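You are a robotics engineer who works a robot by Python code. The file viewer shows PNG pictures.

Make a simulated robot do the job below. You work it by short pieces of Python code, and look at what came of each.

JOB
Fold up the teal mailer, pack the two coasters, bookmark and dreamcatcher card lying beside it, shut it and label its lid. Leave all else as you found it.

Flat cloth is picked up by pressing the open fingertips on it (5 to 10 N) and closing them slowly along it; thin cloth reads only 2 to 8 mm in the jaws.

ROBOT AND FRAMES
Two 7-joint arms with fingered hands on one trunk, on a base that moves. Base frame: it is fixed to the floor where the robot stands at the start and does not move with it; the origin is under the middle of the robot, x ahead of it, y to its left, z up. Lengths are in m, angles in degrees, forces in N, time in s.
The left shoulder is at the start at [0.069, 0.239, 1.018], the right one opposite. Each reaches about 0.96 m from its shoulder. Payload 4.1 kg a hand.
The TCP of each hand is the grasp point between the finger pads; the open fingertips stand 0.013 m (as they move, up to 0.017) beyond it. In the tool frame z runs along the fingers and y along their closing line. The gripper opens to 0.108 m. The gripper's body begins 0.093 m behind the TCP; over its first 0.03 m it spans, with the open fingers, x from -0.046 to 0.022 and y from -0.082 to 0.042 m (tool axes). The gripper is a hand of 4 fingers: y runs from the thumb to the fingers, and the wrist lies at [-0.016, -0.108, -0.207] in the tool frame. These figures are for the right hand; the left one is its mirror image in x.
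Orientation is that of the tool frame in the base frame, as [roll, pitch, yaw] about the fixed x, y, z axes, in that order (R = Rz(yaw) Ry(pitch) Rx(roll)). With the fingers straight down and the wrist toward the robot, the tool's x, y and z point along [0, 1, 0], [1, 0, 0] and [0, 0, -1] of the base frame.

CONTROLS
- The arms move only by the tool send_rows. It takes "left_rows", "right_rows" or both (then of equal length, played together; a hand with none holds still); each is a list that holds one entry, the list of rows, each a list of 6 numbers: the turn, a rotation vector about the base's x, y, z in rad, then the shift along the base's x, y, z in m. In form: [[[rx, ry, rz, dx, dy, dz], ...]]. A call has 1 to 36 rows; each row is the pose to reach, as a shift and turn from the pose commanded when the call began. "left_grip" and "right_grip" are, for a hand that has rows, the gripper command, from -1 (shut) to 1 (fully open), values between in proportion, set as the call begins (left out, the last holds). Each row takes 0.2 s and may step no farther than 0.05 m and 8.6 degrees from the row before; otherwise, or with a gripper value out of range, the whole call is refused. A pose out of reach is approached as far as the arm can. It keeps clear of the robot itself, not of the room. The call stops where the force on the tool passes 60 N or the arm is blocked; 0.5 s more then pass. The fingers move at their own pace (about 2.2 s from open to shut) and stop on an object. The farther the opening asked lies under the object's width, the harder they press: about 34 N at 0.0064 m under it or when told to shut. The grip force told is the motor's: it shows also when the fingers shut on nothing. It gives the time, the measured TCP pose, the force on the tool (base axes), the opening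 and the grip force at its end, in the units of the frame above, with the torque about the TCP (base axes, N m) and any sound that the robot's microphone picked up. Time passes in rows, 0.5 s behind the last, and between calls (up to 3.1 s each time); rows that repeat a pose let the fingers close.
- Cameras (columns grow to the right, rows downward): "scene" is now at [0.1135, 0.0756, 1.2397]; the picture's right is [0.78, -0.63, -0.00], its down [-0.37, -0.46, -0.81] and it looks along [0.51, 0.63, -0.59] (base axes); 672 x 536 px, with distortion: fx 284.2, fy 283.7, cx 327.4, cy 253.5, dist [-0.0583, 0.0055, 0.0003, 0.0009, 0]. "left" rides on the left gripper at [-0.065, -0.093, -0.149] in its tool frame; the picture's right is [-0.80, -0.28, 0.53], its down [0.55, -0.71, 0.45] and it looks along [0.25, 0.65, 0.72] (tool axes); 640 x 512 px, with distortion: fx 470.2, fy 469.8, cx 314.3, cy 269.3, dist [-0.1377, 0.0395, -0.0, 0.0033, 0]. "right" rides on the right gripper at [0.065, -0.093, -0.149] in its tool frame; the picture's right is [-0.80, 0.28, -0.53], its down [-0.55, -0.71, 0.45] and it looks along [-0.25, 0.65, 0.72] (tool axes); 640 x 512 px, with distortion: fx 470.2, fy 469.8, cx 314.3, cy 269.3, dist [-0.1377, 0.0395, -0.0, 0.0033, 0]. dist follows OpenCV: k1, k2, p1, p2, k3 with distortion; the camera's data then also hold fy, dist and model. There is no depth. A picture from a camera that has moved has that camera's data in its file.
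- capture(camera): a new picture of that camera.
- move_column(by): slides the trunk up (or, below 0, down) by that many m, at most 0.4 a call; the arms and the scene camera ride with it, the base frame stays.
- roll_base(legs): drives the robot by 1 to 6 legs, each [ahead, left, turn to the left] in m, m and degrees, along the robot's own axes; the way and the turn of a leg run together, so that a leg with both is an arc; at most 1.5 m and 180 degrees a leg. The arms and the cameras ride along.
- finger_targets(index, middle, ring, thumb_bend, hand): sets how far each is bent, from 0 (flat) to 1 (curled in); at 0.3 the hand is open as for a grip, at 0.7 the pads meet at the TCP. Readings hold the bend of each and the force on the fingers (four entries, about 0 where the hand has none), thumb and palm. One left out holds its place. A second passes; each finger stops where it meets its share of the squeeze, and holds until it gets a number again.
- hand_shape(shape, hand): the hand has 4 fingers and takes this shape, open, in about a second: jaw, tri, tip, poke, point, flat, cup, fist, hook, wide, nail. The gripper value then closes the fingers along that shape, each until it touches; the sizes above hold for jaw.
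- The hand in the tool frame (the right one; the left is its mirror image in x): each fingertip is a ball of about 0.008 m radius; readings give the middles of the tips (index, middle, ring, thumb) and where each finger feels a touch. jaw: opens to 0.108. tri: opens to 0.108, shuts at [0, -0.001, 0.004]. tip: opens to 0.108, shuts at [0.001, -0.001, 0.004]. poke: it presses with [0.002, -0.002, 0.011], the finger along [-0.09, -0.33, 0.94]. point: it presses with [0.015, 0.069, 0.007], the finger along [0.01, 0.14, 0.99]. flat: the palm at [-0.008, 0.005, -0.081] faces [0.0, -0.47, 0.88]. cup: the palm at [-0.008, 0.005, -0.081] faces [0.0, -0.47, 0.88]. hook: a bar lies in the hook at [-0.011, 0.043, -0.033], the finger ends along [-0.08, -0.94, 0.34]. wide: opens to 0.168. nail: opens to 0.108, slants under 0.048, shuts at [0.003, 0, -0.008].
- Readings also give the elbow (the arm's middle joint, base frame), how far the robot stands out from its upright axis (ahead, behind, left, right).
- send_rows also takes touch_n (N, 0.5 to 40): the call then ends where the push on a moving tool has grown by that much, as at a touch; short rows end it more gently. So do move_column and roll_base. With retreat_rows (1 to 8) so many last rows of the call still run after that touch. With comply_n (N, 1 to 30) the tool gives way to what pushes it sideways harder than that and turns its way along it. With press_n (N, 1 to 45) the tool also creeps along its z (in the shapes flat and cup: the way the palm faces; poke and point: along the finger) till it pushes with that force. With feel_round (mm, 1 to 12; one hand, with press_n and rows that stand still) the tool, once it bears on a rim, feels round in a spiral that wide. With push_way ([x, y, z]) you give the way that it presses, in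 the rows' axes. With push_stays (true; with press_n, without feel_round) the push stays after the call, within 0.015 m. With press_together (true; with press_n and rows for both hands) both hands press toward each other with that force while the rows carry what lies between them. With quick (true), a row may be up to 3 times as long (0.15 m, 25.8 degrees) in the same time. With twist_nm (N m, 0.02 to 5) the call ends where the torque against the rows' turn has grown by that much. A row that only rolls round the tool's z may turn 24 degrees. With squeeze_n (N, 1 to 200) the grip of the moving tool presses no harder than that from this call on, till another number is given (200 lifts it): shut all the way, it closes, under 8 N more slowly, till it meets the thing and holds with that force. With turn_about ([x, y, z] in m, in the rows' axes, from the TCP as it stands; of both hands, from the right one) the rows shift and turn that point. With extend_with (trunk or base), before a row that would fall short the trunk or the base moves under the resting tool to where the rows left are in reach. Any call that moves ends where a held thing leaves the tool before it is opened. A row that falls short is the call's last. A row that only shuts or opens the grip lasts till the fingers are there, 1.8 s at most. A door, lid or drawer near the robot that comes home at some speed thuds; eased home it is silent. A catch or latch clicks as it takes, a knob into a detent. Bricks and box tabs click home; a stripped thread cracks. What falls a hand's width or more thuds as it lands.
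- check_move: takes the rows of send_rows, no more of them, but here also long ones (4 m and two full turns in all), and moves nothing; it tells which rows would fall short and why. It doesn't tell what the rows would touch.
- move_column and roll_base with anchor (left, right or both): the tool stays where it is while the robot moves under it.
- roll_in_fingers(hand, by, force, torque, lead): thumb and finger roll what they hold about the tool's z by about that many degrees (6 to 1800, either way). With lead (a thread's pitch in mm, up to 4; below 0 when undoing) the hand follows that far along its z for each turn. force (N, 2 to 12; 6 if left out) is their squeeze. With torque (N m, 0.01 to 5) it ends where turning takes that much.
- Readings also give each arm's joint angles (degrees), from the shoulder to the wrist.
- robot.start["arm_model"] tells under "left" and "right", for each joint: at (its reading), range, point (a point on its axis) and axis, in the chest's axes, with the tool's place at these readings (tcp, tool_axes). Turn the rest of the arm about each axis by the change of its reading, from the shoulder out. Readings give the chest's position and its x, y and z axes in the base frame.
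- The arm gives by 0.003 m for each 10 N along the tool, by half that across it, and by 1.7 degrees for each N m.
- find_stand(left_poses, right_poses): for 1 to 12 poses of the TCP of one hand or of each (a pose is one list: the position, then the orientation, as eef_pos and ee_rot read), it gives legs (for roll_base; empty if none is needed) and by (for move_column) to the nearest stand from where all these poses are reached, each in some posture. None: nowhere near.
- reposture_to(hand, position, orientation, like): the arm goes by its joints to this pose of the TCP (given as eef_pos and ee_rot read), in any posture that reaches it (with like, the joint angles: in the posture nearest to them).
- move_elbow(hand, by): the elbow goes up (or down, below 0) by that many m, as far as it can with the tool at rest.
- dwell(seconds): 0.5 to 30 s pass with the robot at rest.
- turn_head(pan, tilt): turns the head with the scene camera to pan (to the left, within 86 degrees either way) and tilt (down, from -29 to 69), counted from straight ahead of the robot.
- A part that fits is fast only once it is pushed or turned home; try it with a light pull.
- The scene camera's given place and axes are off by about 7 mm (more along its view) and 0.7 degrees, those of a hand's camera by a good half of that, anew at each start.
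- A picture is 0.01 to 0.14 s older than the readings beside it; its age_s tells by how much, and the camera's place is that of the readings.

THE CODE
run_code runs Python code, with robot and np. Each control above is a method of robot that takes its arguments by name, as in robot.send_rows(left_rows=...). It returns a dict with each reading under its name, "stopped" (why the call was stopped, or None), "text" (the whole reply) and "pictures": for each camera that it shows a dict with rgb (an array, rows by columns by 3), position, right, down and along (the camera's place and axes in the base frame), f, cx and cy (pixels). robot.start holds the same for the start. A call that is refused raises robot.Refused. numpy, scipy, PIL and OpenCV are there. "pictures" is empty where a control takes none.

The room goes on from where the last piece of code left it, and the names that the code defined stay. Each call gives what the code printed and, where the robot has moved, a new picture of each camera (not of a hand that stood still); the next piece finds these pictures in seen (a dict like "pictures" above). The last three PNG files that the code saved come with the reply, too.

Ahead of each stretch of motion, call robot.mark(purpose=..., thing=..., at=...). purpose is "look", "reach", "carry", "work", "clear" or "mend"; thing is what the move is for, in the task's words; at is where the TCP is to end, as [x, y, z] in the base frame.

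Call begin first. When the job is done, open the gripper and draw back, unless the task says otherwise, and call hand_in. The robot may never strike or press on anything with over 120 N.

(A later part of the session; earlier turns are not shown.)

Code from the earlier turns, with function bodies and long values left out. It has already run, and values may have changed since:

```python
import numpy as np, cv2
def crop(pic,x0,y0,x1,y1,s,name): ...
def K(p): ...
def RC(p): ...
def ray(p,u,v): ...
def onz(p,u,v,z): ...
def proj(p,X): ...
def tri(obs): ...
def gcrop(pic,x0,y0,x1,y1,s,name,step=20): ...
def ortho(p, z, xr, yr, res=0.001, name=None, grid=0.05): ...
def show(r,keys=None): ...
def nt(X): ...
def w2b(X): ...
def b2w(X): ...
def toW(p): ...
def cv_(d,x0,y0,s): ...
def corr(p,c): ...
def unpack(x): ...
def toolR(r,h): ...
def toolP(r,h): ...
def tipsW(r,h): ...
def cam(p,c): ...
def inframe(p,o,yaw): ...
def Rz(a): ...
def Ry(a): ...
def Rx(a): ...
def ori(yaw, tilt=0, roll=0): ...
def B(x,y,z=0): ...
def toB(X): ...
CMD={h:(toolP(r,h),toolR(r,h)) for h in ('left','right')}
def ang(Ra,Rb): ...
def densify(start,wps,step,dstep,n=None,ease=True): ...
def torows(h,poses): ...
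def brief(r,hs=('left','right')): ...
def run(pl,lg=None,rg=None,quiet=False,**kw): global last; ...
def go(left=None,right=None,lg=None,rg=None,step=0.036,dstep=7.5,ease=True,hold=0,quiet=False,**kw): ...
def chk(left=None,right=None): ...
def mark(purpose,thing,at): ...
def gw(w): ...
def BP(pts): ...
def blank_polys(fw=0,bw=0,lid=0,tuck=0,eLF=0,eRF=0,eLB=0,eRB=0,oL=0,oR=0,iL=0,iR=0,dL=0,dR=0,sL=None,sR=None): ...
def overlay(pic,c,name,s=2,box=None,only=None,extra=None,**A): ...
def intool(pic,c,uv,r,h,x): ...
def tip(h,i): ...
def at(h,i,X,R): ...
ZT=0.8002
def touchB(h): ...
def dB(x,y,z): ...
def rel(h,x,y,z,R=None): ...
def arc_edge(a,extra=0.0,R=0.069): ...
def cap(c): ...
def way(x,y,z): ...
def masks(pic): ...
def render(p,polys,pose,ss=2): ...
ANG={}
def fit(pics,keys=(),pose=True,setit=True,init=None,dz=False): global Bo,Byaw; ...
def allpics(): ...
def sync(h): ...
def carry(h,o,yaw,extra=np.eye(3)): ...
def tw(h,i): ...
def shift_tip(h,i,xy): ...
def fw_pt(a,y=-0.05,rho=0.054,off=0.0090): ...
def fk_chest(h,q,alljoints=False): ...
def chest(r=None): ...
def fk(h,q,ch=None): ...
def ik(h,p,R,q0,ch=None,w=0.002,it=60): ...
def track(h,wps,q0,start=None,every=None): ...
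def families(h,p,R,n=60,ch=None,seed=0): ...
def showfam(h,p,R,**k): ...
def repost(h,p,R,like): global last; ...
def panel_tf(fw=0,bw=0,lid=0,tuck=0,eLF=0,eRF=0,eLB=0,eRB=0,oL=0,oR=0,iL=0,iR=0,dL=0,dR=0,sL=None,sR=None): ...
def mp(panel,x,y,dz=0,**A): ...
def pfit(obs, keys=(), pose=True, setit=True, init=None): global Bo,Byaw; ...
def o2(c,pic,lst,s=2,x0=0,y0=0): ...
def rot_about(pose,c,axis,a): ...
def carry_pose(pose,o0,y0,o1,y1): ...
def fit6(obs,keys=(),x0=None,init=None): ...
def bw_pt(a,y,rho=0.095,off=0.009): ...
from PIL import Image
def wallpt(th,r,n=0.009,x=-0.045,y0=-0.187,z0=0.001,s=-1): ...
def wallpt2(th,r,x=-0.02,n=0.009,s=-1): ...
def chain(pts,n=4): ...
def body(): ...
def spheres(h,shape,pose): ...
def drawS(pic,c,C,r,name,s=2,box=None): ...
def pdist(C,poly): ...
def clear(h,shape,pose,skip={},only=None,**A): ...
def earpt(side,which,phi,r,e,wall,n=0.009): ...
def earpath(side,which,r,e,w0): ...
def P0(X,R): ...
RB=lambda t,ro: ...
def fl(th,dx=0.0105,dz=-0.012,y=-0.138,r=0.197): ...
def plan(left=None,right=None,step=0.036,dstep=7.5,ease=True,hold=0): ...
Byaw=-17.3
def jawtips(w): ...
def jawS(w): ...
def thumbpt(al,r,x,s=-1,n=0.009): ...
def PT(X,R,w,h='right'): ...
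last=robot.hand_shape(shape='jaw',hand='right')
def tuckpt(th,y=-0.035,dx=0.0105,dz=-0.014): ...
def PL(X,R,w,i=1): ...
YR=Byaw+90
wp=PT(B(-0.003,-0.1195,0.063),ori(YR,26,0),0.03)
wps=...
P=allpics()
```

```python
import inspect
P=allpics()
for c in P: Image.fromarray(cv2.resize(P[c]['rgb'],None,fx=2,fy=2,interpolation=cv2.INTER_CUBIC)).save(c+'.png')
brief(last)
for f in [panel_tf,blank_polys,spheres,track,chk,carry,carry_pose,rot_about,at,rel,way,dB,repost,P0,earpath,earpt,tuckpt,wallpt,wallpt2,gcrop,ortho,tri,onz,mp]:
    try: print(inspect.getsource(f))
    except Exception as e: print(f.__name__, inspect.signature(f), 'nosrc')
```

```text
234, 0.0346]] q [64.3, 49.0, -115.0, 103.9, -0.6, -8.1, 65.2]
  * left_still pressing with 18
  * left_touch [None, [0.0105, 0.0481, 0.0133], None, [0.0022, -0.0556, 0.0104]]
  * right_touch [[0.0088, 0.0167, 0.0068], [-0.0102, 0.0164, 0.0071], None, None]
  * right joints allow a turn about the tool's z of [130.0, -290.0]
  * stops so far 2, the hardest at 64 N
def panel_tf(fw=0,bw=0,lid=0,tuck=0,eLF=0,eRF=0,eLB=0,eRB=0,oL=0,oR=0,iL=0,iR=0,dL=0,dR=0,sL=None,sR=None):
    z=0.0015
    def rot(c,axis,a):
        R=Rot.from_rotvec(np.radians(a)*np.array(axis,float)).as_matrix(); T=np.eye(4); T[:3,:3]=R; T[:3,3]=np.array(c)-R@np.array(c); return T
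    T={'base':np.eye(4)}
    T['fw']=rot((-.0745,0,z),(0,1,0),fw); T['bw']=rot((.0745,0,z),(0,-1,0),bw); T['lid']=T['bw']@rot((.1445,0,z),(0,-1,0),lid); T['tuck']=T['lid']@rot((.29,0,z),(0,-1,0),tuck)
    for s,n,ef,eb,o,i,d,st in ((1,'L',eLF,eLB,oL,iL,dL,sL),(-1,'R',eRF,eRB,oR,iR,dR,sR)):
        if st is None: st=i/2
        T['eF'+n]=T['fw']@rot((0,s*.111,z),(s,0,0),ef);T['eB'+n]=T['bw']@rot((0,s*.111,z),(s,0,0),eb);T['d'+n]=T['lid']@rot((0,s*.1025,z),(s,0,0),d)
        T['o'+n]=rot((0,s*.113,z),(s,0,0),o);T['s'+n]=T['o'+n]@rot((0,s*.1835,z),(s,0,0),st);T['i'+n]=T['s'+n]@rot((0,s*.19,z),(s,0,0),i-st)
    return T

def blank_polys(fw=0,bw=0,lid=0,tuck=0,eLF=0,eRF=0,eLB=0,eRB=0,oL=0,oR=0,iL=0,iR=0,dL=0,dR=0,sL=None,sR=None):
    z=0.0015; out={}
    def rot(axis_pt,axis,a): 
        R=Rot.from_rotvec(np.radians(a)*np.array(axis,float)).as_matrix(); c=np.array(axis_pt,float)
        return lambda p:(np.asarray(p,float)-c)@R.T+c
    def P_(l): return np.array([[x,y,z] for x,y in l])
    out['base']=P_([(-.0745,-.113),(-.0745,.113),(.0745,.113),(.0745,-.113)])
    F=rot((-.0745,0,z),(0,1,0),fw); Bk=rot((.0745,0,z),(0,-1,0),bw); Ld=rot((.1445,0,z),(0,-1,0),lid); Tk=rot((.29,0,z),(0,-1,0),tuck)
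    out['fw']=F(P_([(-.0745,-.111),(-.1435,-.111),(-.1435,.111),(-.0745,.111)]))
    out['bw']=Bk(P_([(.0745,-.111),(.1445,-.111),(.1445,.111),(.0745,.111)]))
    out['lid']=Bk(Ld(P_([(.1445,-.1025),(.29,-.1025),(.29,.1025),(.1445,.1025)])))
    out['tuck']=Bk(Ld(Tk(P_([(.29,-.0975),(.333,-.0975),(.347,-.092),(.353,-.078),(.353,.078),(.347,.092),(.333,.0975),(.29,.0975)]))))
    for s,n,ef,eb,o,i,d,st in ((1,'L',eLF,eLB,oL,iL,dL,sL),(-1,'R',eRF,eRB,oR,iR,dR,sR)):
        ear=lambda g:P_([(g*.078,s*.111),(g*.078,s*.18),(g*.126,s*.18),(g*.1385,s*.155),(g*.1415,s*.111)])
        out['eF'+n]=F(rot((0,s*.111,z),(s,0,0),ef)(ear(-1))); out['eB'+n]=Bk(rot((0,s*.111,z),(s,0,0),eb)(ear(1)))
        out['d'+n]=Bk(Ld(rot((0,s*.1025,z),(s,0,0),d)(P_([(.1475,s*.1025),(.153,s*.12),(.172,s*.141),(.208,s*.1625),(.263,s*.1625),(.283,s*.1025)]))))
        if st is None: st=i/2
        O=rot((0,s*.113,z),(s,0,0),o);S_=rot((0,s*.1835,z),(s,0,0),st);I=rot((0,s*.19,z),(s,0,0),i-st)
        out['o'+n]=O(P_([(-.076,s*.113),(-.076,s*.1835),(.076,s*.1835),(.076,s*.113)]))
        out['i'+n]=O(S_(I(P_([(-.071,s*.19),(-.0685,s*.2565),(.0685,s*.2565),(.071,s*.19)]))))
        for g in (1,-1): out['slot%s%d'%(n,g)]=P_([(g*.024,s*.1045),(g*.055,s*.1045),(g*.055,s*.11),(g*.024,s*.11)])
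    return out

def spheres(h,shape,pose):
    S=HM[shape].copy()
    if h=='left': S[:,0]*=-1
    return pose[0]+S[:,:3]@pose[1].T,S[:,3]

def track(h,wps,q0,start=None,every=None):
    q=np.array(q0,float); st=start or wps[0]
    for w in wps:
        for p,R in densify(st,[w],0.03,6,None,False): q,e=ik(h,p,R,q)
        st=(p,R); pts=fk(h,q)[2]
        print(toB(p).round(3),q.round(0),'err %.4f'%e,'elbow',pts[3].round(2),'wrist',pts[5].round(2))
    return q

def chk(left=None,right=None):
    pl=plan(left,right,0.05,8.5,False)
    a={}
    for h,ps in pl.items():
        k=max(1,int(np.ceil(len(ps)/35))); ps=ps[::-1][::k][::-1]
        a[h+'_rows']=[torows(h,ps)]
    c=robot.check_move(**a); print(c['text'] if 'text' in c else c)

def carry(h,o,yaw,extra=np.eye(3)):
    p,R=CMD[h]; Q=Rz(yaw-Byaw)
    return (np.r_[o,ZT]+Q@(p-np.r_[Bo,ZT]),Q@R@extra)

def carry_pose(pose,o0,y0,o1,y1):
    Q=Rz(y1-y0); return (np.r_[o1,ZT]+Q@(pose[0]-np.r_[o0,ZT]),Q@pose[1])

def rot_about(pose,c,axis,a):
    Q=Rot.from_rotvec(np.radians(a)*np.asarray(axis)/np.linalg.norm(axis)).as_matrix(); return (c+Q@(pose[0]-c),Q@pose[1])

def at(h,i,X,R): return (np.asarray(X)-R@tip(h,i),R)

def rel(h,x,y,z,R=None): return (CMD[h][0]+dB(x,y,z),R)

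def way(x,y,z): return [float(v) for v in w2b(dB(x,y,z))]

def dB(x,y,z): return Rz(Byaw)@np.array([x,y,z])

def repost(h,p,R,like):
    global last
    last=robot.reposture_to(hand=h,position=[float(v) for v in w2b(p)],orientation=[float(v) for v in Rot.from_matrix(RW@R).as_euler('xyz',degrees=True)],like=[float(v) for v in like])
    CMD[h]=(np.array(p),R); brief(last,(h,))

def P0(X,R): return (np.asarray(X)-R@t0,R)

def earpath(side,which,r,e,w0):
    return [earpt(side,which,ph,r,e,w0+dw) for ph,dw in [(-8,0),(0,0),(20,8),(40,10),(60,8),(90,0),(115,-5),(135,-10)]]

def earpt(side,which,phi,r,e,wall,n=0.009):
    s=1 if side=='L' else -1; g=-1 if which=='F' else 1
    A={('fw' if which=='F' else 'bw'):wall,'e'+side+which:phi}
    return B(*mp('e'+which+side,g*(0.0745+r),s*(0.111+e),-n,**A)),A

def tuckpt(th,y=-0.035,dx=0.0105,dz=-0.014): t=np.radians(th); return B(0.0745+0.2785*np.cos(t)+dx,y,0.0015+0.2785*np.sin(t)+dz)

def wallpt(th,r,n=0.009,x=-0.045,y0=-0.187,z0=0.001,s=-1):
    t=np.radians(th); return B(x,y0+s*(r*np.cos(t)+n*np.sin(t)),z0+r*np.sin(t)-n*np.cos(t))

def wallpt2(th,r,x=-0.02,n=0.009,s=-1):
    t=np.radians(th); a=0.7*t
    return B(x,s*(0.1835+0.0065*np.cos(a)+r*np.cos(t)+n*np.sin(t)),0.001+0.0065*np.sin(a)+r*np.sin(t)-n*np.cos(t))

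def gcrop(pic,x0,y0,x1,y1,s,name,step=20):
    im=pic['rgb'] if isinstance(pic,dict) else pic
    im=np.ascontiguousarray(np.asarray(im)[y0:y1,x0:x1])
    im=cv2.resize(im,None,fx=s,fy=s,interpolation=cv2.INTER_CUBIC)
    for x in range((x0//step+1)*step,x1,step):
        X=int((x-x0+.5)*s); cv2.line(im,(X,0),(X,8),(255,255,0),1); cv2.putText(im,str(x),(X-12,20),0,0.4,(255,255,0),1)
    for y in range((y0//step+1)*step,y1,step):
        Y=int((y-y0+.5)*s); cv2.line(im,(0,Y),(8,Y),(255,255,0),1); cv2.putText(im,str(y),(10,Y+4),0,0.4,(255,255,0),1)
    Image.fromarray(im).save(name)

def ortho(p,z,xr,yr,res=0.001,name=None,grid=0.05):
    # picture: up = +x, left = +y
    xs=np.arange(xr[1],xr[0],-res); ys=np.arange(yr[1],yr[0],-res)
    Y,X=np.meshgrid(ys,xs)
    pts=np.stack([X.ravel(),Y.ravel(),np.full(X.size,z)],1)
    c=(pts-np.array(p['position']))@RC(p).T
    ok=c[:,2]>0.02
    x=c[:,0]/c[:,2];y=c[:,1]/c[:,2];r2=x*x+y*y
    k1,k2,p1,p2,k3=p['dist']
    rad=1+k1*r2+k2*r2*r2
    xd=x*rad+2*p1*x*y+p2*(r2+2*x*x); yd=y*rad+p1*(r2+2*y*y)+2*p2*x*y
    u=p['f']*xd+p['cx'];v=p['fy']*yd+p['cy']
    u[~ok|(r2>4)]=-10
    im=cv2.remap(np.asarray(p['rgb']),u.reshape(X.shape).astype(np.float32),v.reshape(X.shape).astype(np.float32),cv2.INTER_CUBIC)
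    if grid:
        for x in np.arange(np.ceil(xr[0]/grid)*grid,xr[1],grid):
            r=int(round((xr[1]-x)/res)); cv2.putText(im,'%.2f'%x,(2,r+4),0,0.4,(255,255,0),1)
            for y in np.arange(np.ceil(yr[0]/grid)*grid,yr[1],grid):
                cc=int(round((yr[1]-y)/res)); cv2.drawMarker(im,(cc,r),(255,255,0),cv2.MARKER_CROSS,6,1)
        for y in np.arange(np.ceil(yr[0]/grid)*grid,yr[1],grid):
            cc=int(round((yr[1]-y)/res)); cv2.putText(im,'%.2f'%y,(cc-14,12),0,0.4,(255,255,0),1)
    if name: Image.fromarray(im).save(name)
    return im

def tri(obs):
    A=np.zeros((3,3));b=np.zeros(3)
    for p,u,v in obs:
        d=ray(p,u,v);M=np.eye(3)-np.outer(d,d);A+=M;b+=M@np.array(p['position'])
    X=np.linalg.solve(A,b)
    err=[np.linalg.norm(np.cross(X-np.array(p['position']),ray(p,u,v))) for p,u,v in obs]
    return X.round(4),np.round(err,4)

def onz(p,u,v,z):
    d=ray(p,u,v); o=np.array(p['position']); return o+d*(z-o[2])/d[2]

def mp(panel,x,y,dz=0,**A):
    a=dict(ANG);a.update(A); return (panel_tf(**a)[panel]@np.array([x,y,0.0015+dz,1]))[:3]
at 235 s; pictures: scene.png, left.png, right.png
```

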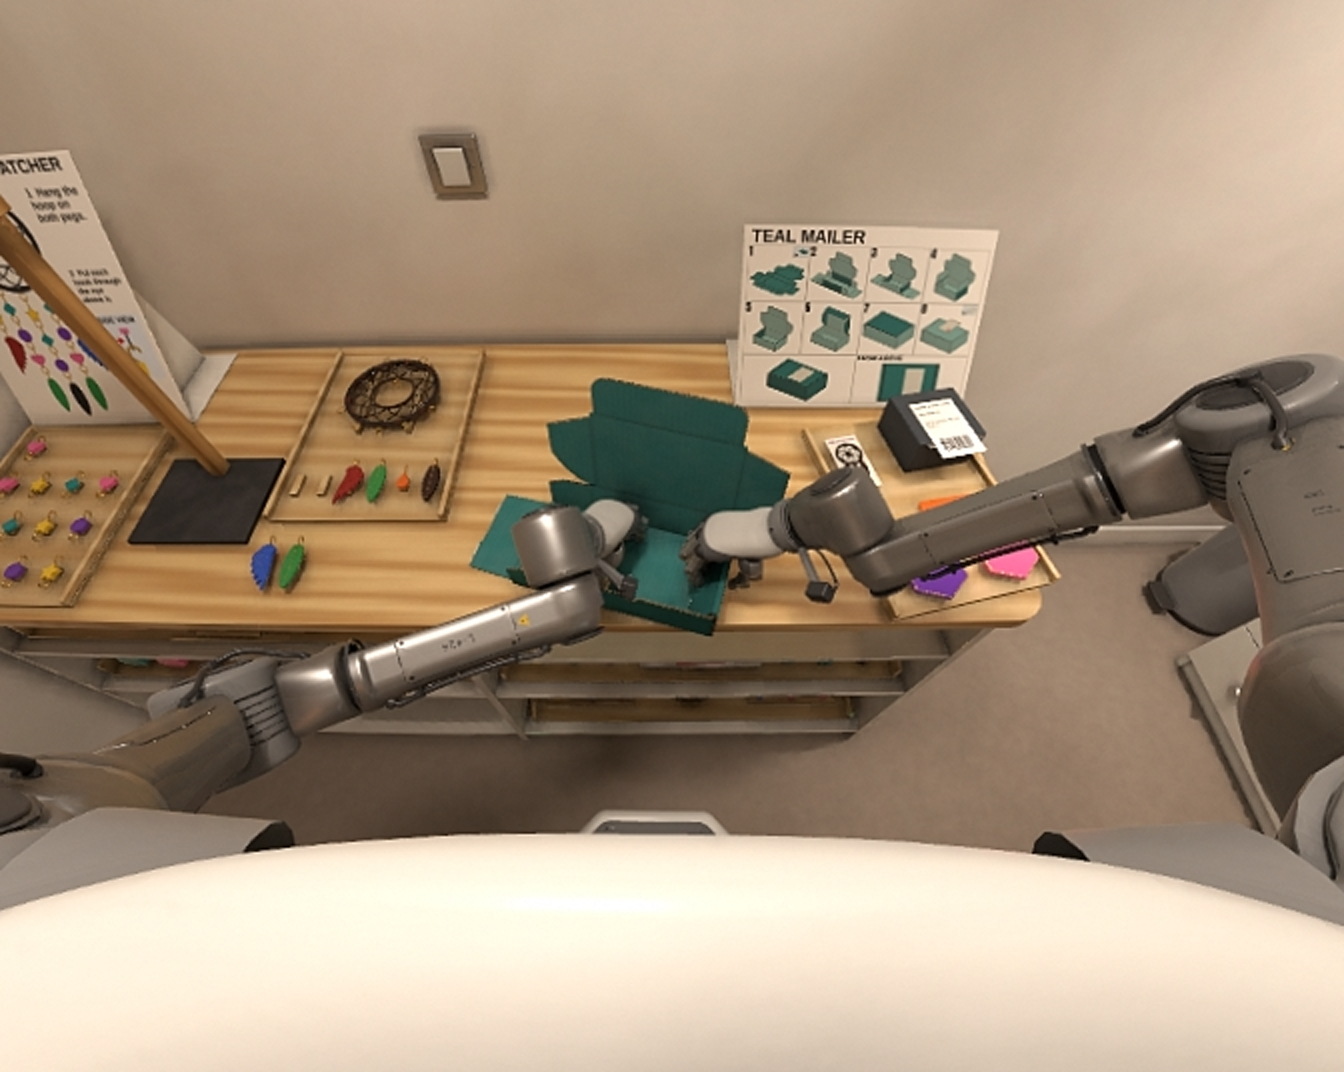

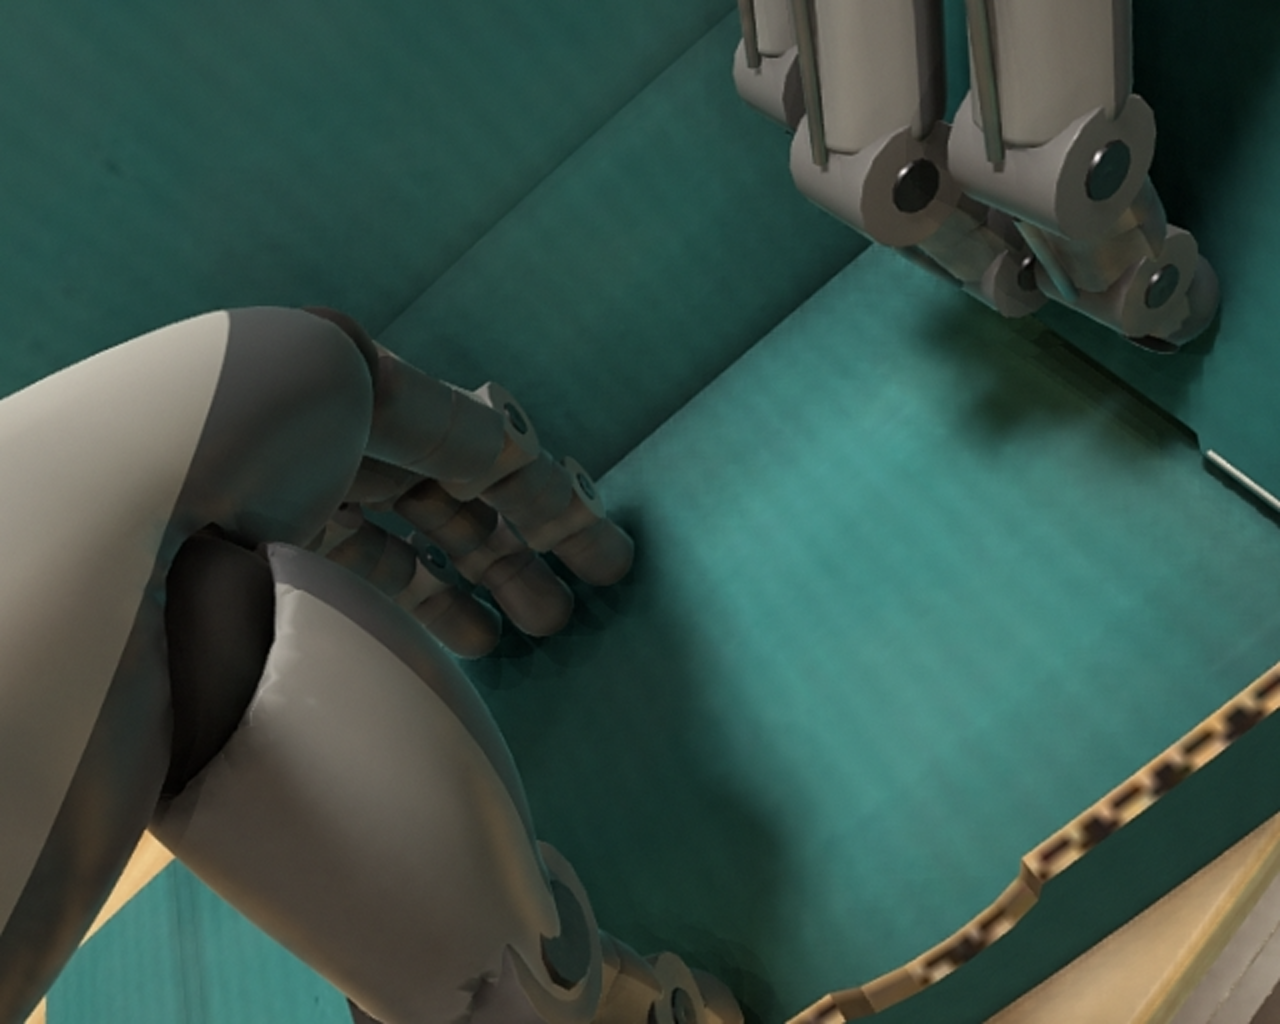

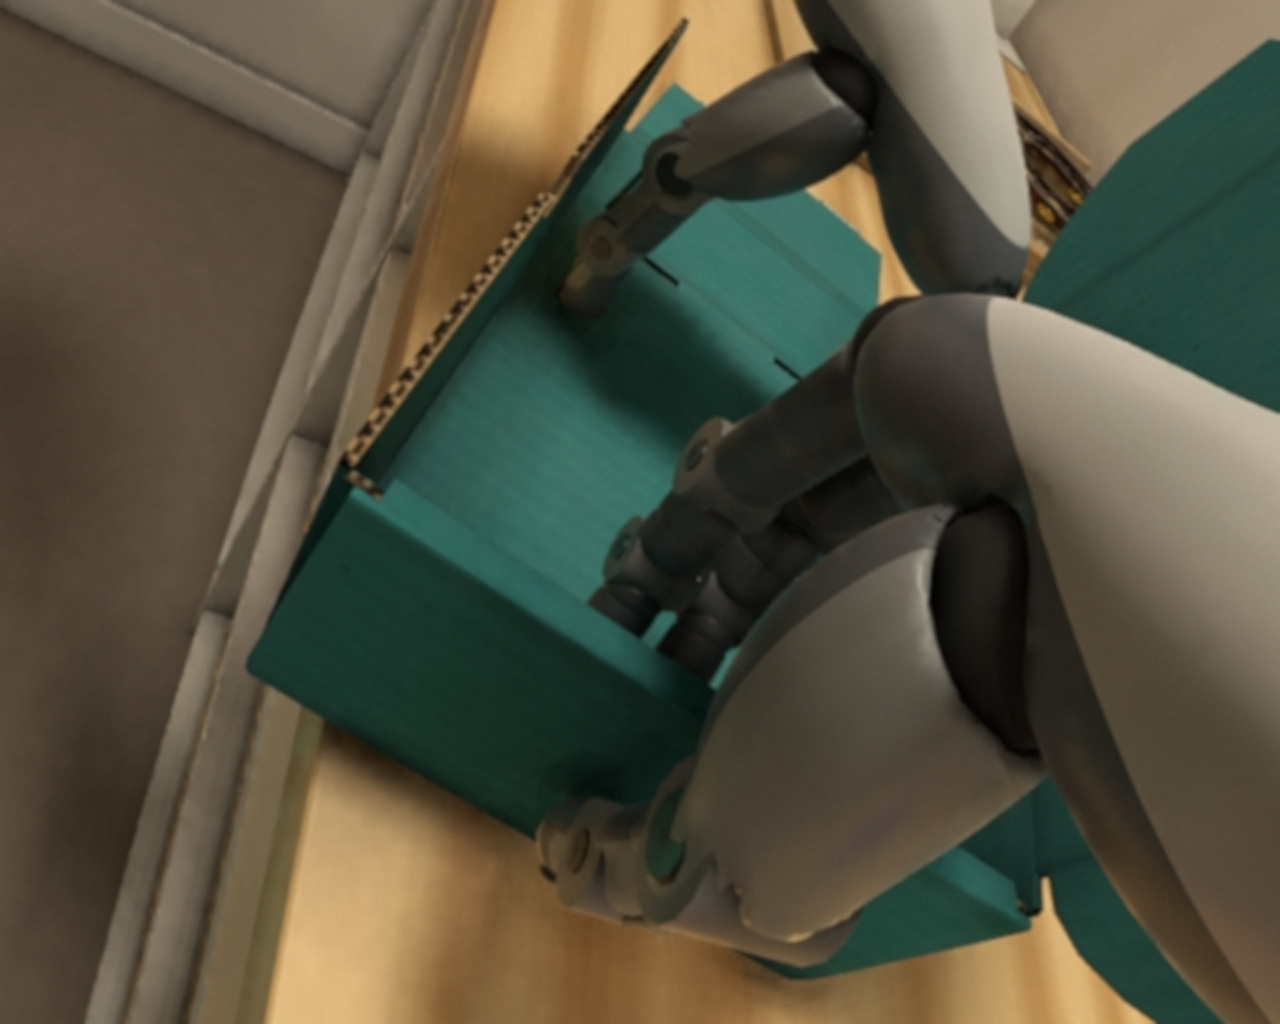

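```python
ANG.update(fw=83,bw=85,oR=89,iR=150,sR=90,eRF=90,eRB=90)
YL=Byaw-90;YR=Byaw+90
tgt=B(-0.006,-0.1095,0.034)
mark('work','right inner wall of the teal mailer',tgt)
r=go(right=[(tgt,ori(YR,1))],rg=gw(0.004),step=0.004,hold=4,squeeze_n=16)
print(touchB('right'))
P=allpics()
for c in ('left','right'): Image.fromarray(cv2.resize(P[c]['rgb'],None,fx=2,fy=2,interpolation=cv2.INTER_CUBIC)).save(c+'.png')
```

```text
t 237.1 stopped: None
right B [-0.0055 -0.1079  0.0352] F_B [0.8 2.8 1.5] w 0.0217 gf 16.1 ff [7.5, 4.6, 3.3, 0.0, 12.3, 0.0] err [0.9 1.4 1.2] 0.5
   tipsB [[-0.0149, -0.0854, 0.0316], [0.0034, -0.0845, 0.0319], [0.0221, -0.0866, 0.0363], [-0.0061, -0.1194, 0.0328]] q [65.9, 48.7, -117.3, 104.2, 0.3, -8.7, 65.3]
  * left_mean force [1.0, -0.43, 19.41]
  * left_still pressing with 18
  * left_touch [None, [0.0105, 0.0491, 0.0136], None, [0.0021, -0.0553, 0.0124]]
  * right_mean force [0.4, 2.89, 2.33]
  * right_touch [[0.0093, 0.0171, 0.0047], [-0.0083, 0.0169, 0.0045], [-0.0283, 0.0169, 0.002], [0.001, -0.0048, 0.0036]]
  * right joints allow a turn about the tool's z of [150.0, -290.0]
  * stops so far 2, the hardest at 64 N
[[-0.0149, -0.0908, 0.0309], [0.0027, -0.0909, 0.0311], [0.0227, -0.0909, 0.0336], [-0.0064, -0.1127, 0.0315]]
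at 237 s; pictures: scene, right, left.png, right.png
```

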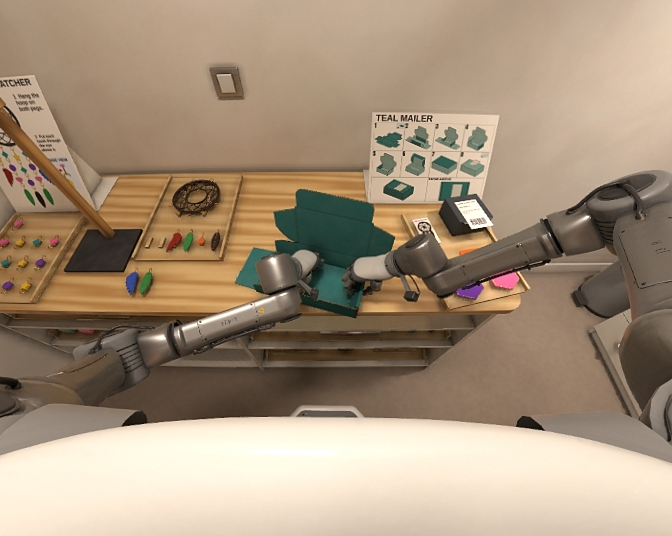

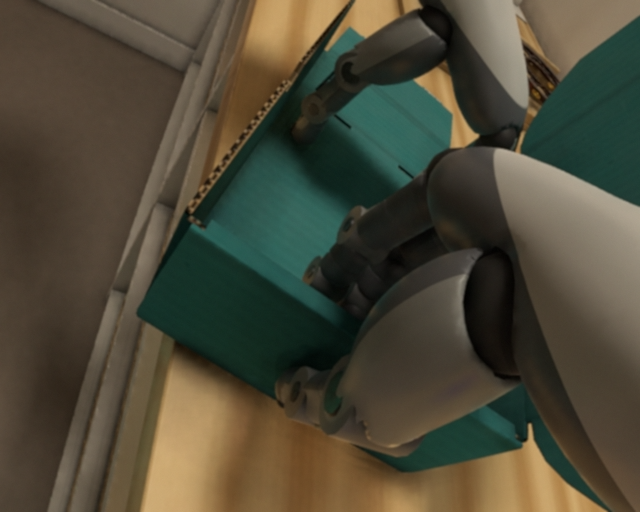

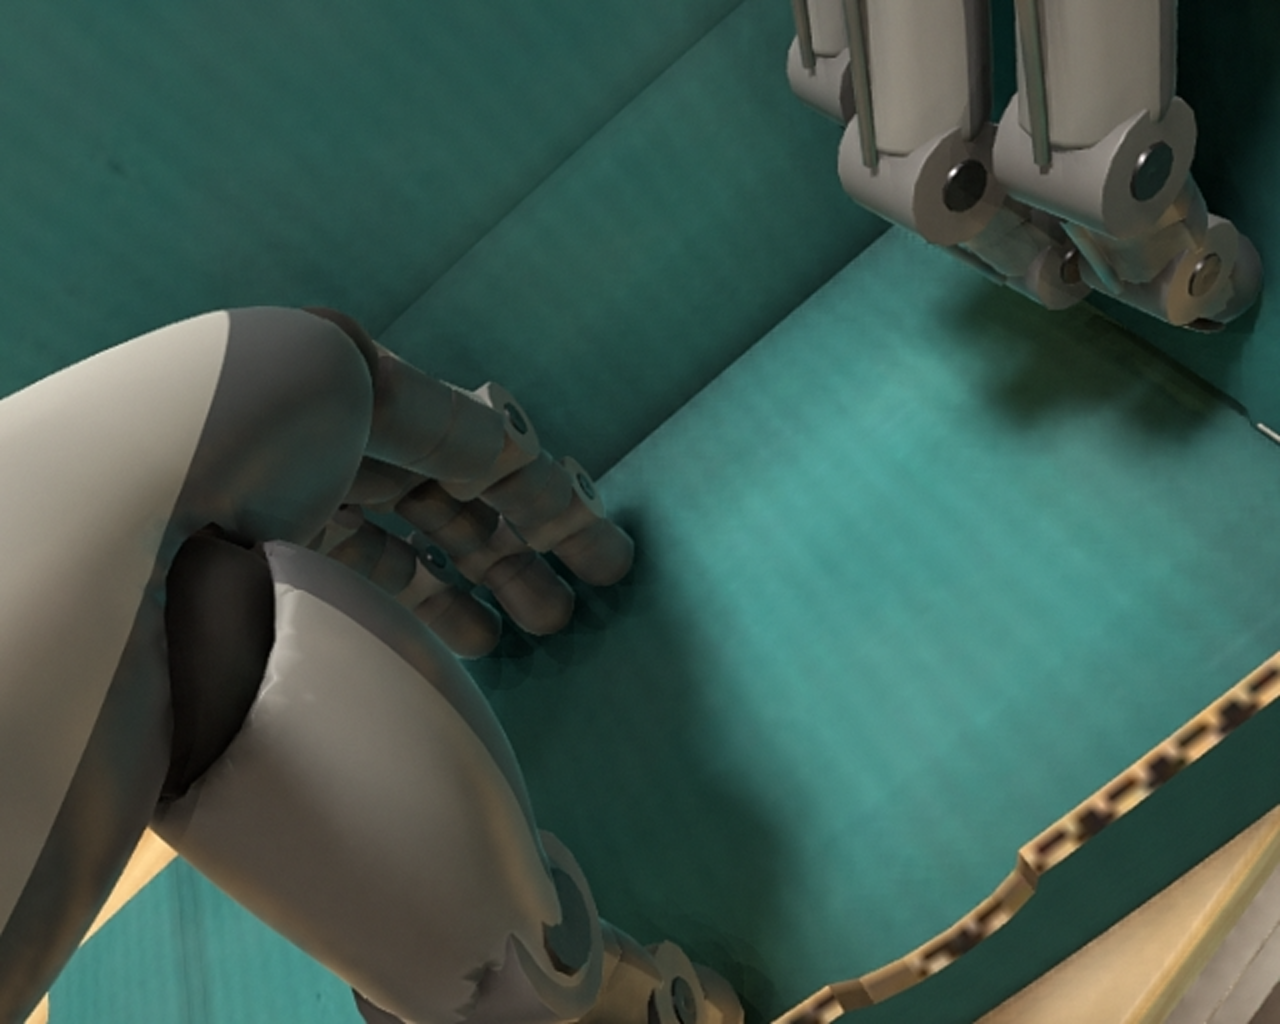

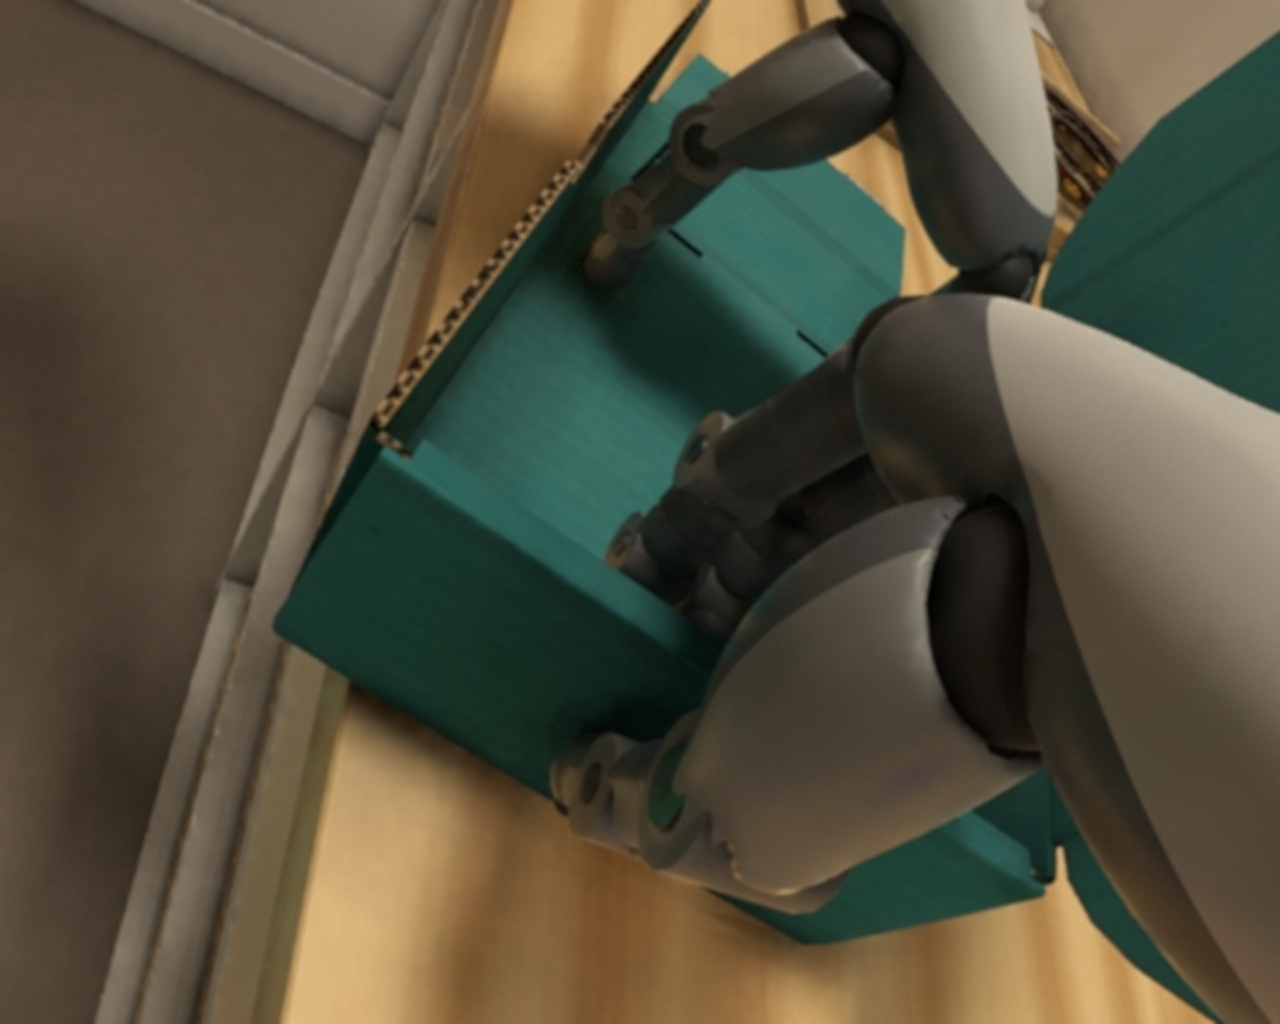

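```python
def enh(pic,x0,y0,x1,y1,s,name,g=0.6):
    im=np.asarray(pic['rgb'])[y0:y1,x0:x1].astype(float)/255
    im=(np.clip(im,0,1)**g*255).astype(np.uint8)
    full=np.zeros_like(np.asarray(pic['rgb'])); full[y0:y1,x0:x1]=im
    gcrop(full,x0,y0,x1,y1,s,name)
enh(P['left'],420,60,640,280,5,'a.png')
enh(P['right'],120,170,320,370,5,'b.png')
enh(P['right'],380,350,580,500,5,'c.png')
```

```text
at 237 s; pictures: a.png, b.png, c.png
```

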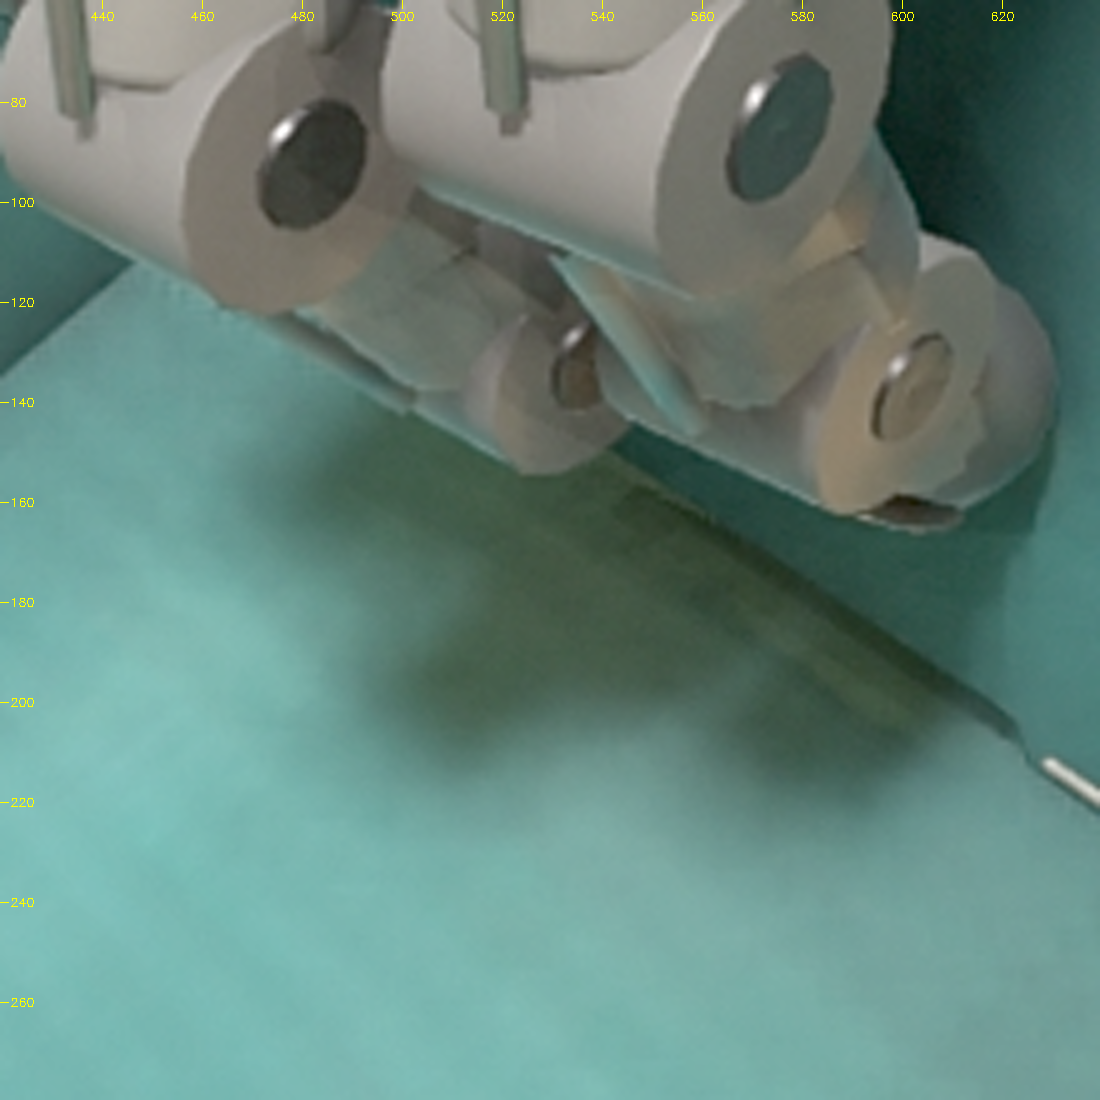

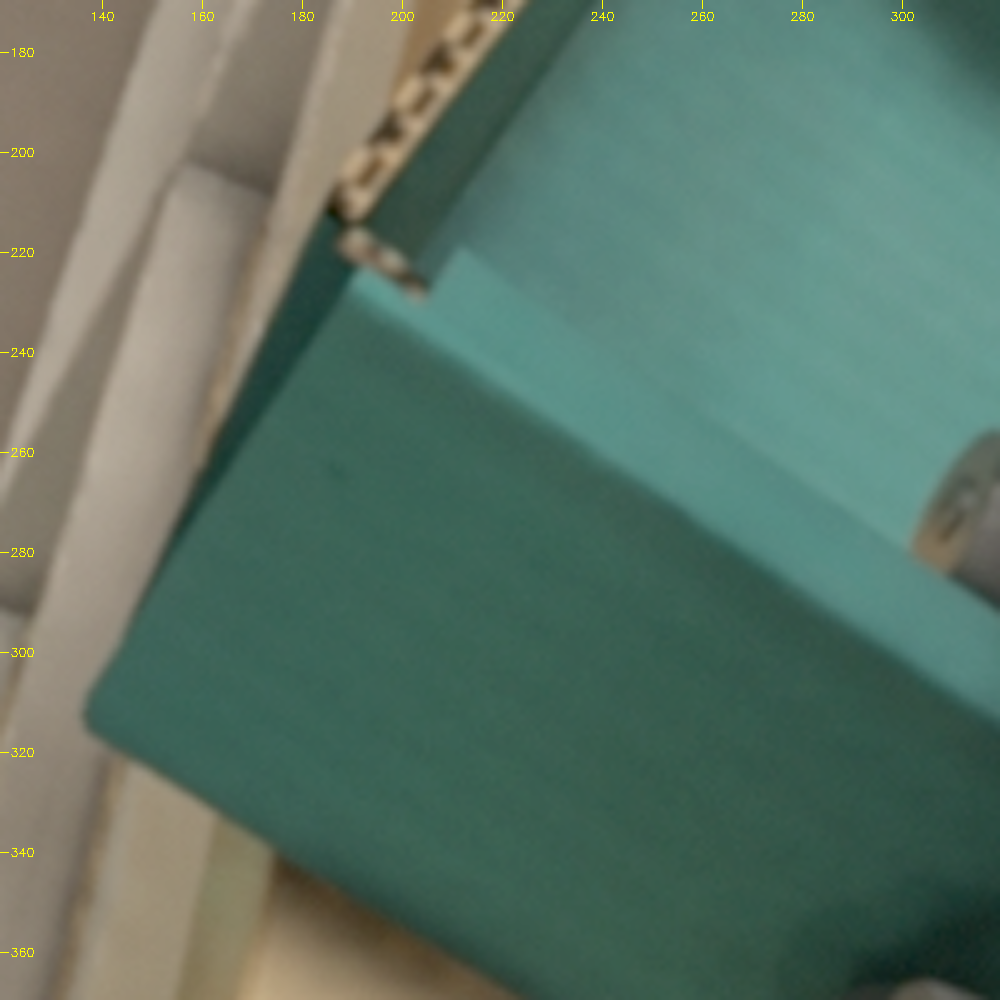

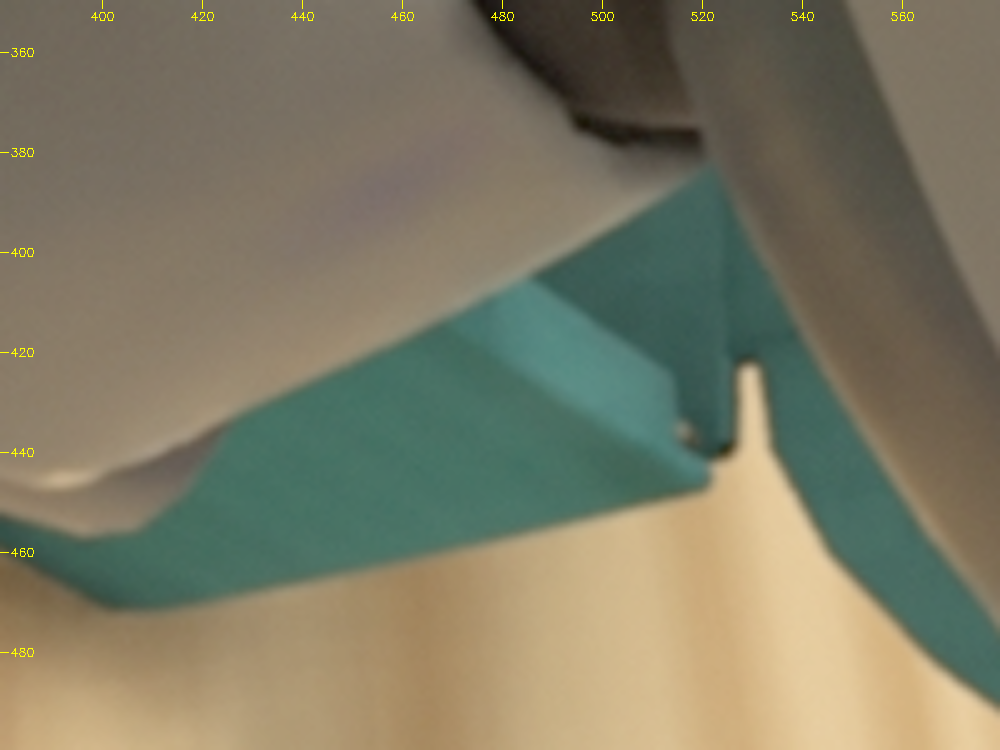

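```python
obs=o2('right',P['right'],[('oR',(-.076,-.113,-0.001),(85,718)),('oR',(-.076,-.1835,-.001),(350,280)),('oR',((-.076,-.113,-.001),(.076,-.113,-.001)),(500,990)),('sR',(-.071,-.19,-0.001),(462,248)),('fw',(-.1435,-.111),(350,205))],5,120,170)
obs+=o2('right',P['right'],[('oR',(.076,-.113,-.001),(120,610)),('oR',(.076,-.1835,-.001),(712,484)),('sR',(.071,-.19,-.001),(668,372))],5,380,350)
pfit(obs,('oR','sR','fw'),setit=False)
obs2=o2('left',P['left'],[('iR',((-.07,-.2565),(.07,-.2565)),(620,455)),('iR',((-.07,-.2565),(.07,-.2565)),(1000,705))],5,420,60)
pfit(obs2,('iR',),pose=False,setit=False)
overlay(P['right'],'right','a.png',2,iR=160)
overlay(P['left'],'left','b.png',2,iR=160)
pl=cam(P['left'],'left')
for u,v in [(629,212),(640,220),(544,151),(620,201)]:
    print(u,v,toB(onz(pl,u,v,ZT+0.003)).round(4),toB(onz(pl,u,v,ZT+0.007)).round(4))
```

```text
pfit [  0.5307   0.4615 -15.5449] {'oR': (88.7, 0.8), 'sR': (116.1, 8.2), 'fw': (87.3, 0.9)} res [ 0.1  1.6  0.8  0.8  0.5  0.6 -1.  -0.4  0.4  0.3 -0.6  0.1  0.  -0.1 -1.5 -0.5  0.3 -1.9 -0.4 -0.2 -0.7 -0.6]
pfit [  0.5302   0.46   -15.3817] {'iR': (156.8, 0.9)} res [-0.1  0.1]
629 212 [-0.0311 -0.0826  0.003 ] [-0.0331 -0.0809  0.007 ]
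640 220 [-0.0358 -0.0825  0.003 ] [-0.0376 -0.0807  0.007 ]
544 151 [ 0.0116 -0.0842  0.003 ] [ 0.0085 -0.0825  0.007 ]
620 201 [-0.0259 -0.0841  0.003 ] [-0.028  -0.0823  0.007 ]
at 237 s; pictures: a.png, b.png
```

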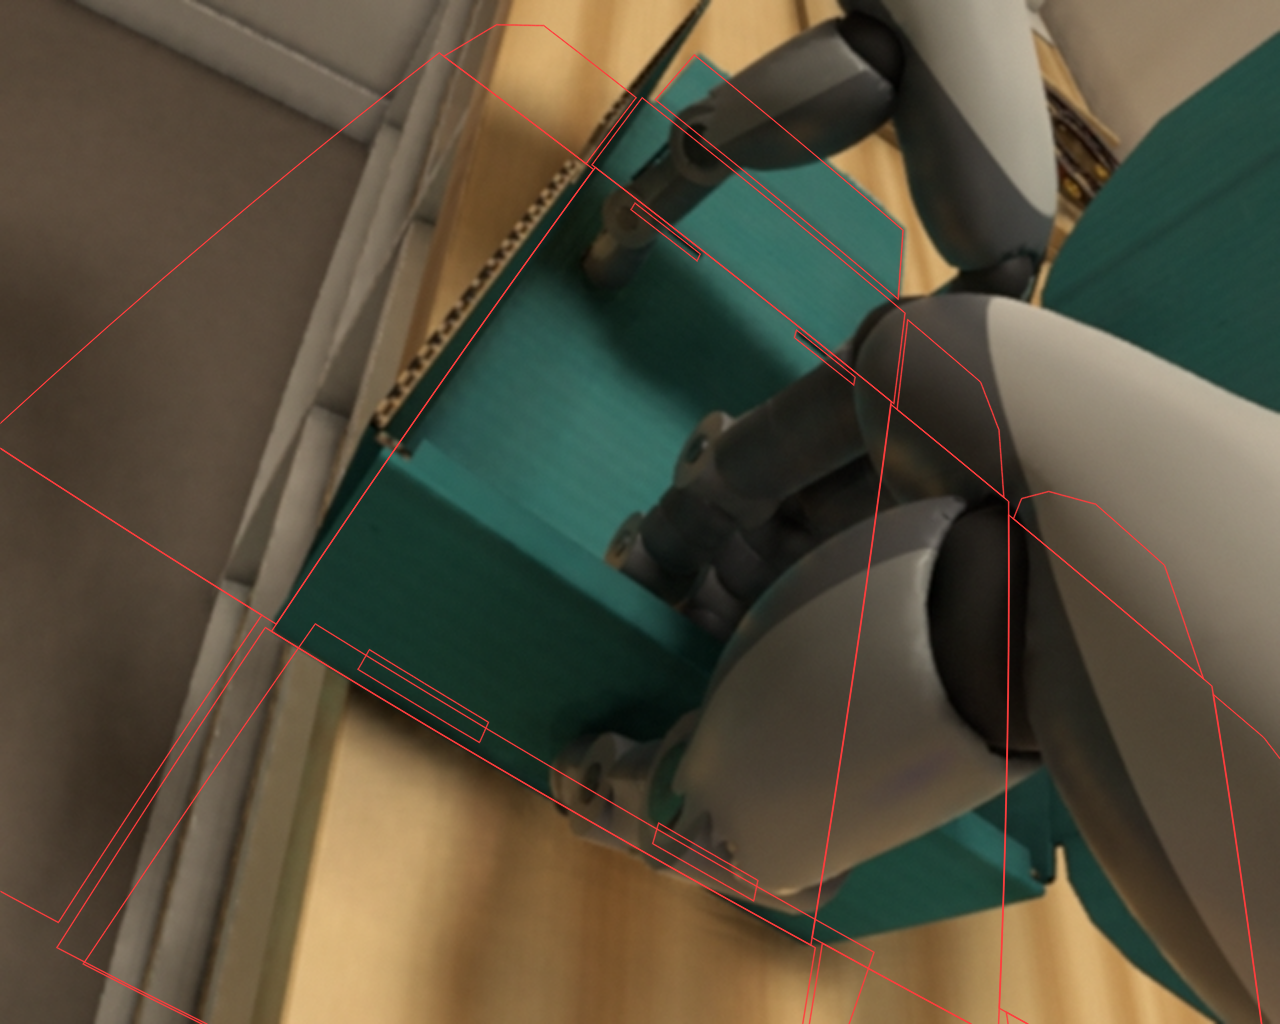

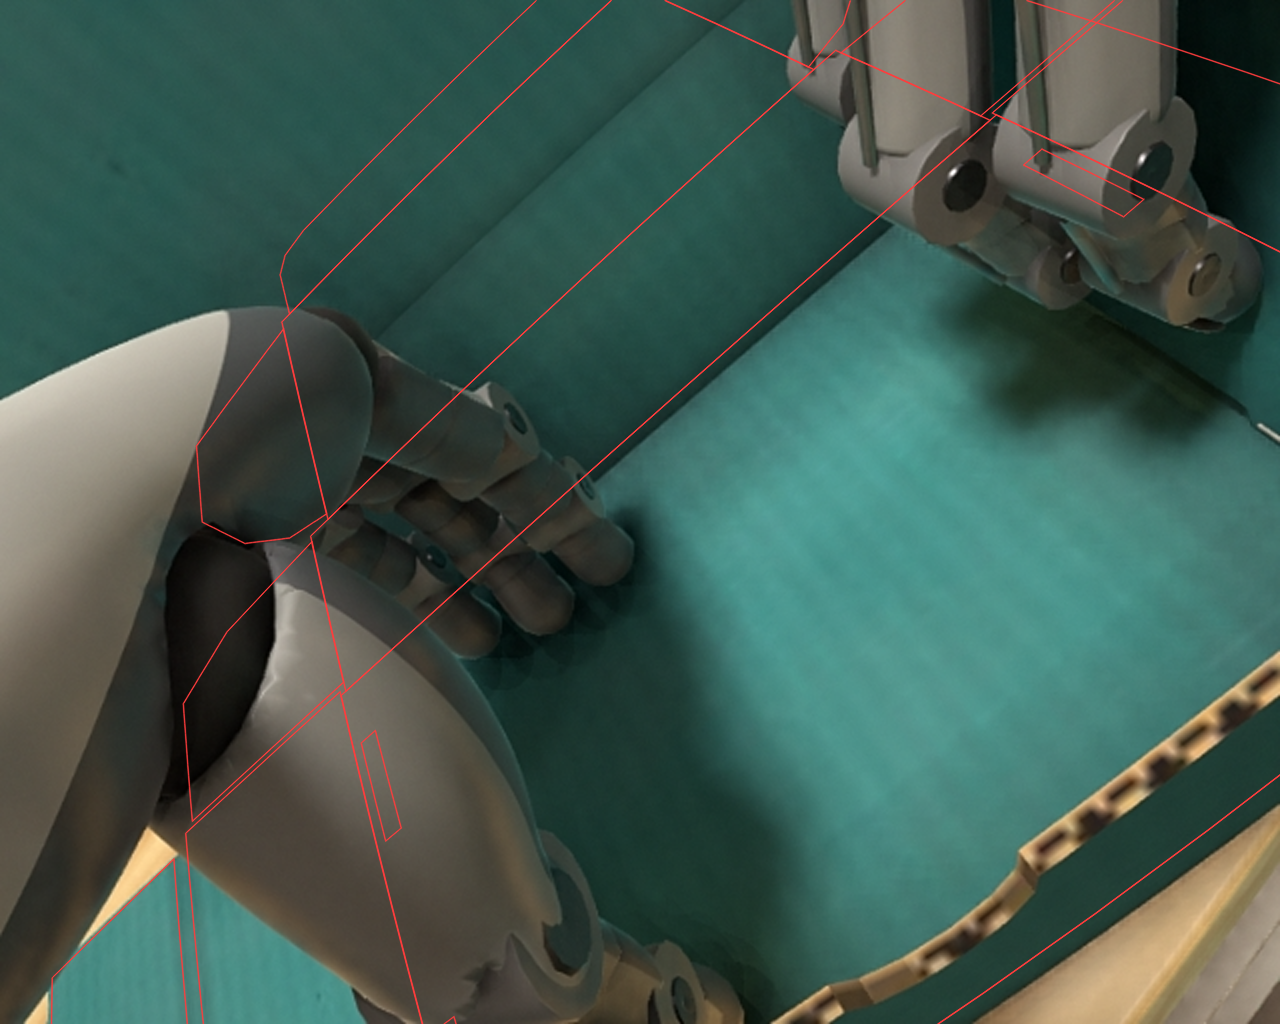

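```python
tgt=B(-0.006,-0.1115,0.036)
r=go(right=[(tgt,ori(YR,5))],rg=-1,step=0.002,dstep=1.5,hold=3,squeeze_n=30)
print(touchB('right'))
P=allpics()
enh(P['left'],420,60,640,280,4,'a.png')
```

```text
t 239.0 stopped: None
right B [-0.0058 -0.1093  0.0344] F_B [ 1.7  5.1 -5.1] w 0.02 gf 29.9 ff [14.9, 8.1, 4.3, 0.0, 23.4, 0.1] err [ 0.7  2.1 -1.6] 0.7
   tipsB [[-0.0137, -0.0873, 0.0318], [0.0039, -0.0854, 0.0318], [0.0225, -0.0871, 0.036], [-0.0071, -0.1184, 0.0318]] q [61.2, 50.7, -112.5, 103.5, -2.4, -6.4, 63.6]
  * left_mean force [-1.96, -1.6, 17.77]
  * left_still pressing with 18
  * left_touch [None, [0.0122, 0.0492, 0.0133], None, [0.0019, -0.057, 0.0111]]
  * right_mean force [0.71, 5.73, -4.37]
  * right_touch [[0.0079, 0.0174, 0.0047], [-0.0089, 0.0178, 0.005], [-0.028, 0.0161, 0.001], [0.0006, -0.0034, 0.0017]]
  * right joints allow a turn about the tool's z of [130.0, -290.0]
  * stops so far 2, the hardest at 64 N
[[-0.0139, -0.0917, 0.0311], [0.0029, -0.0911, 0.0309], [0.022, -0.0929, 0.0348], [-0.0064, -0.1126, 0.0324]]
at 239 s; pictures: scene, right, a.png
```

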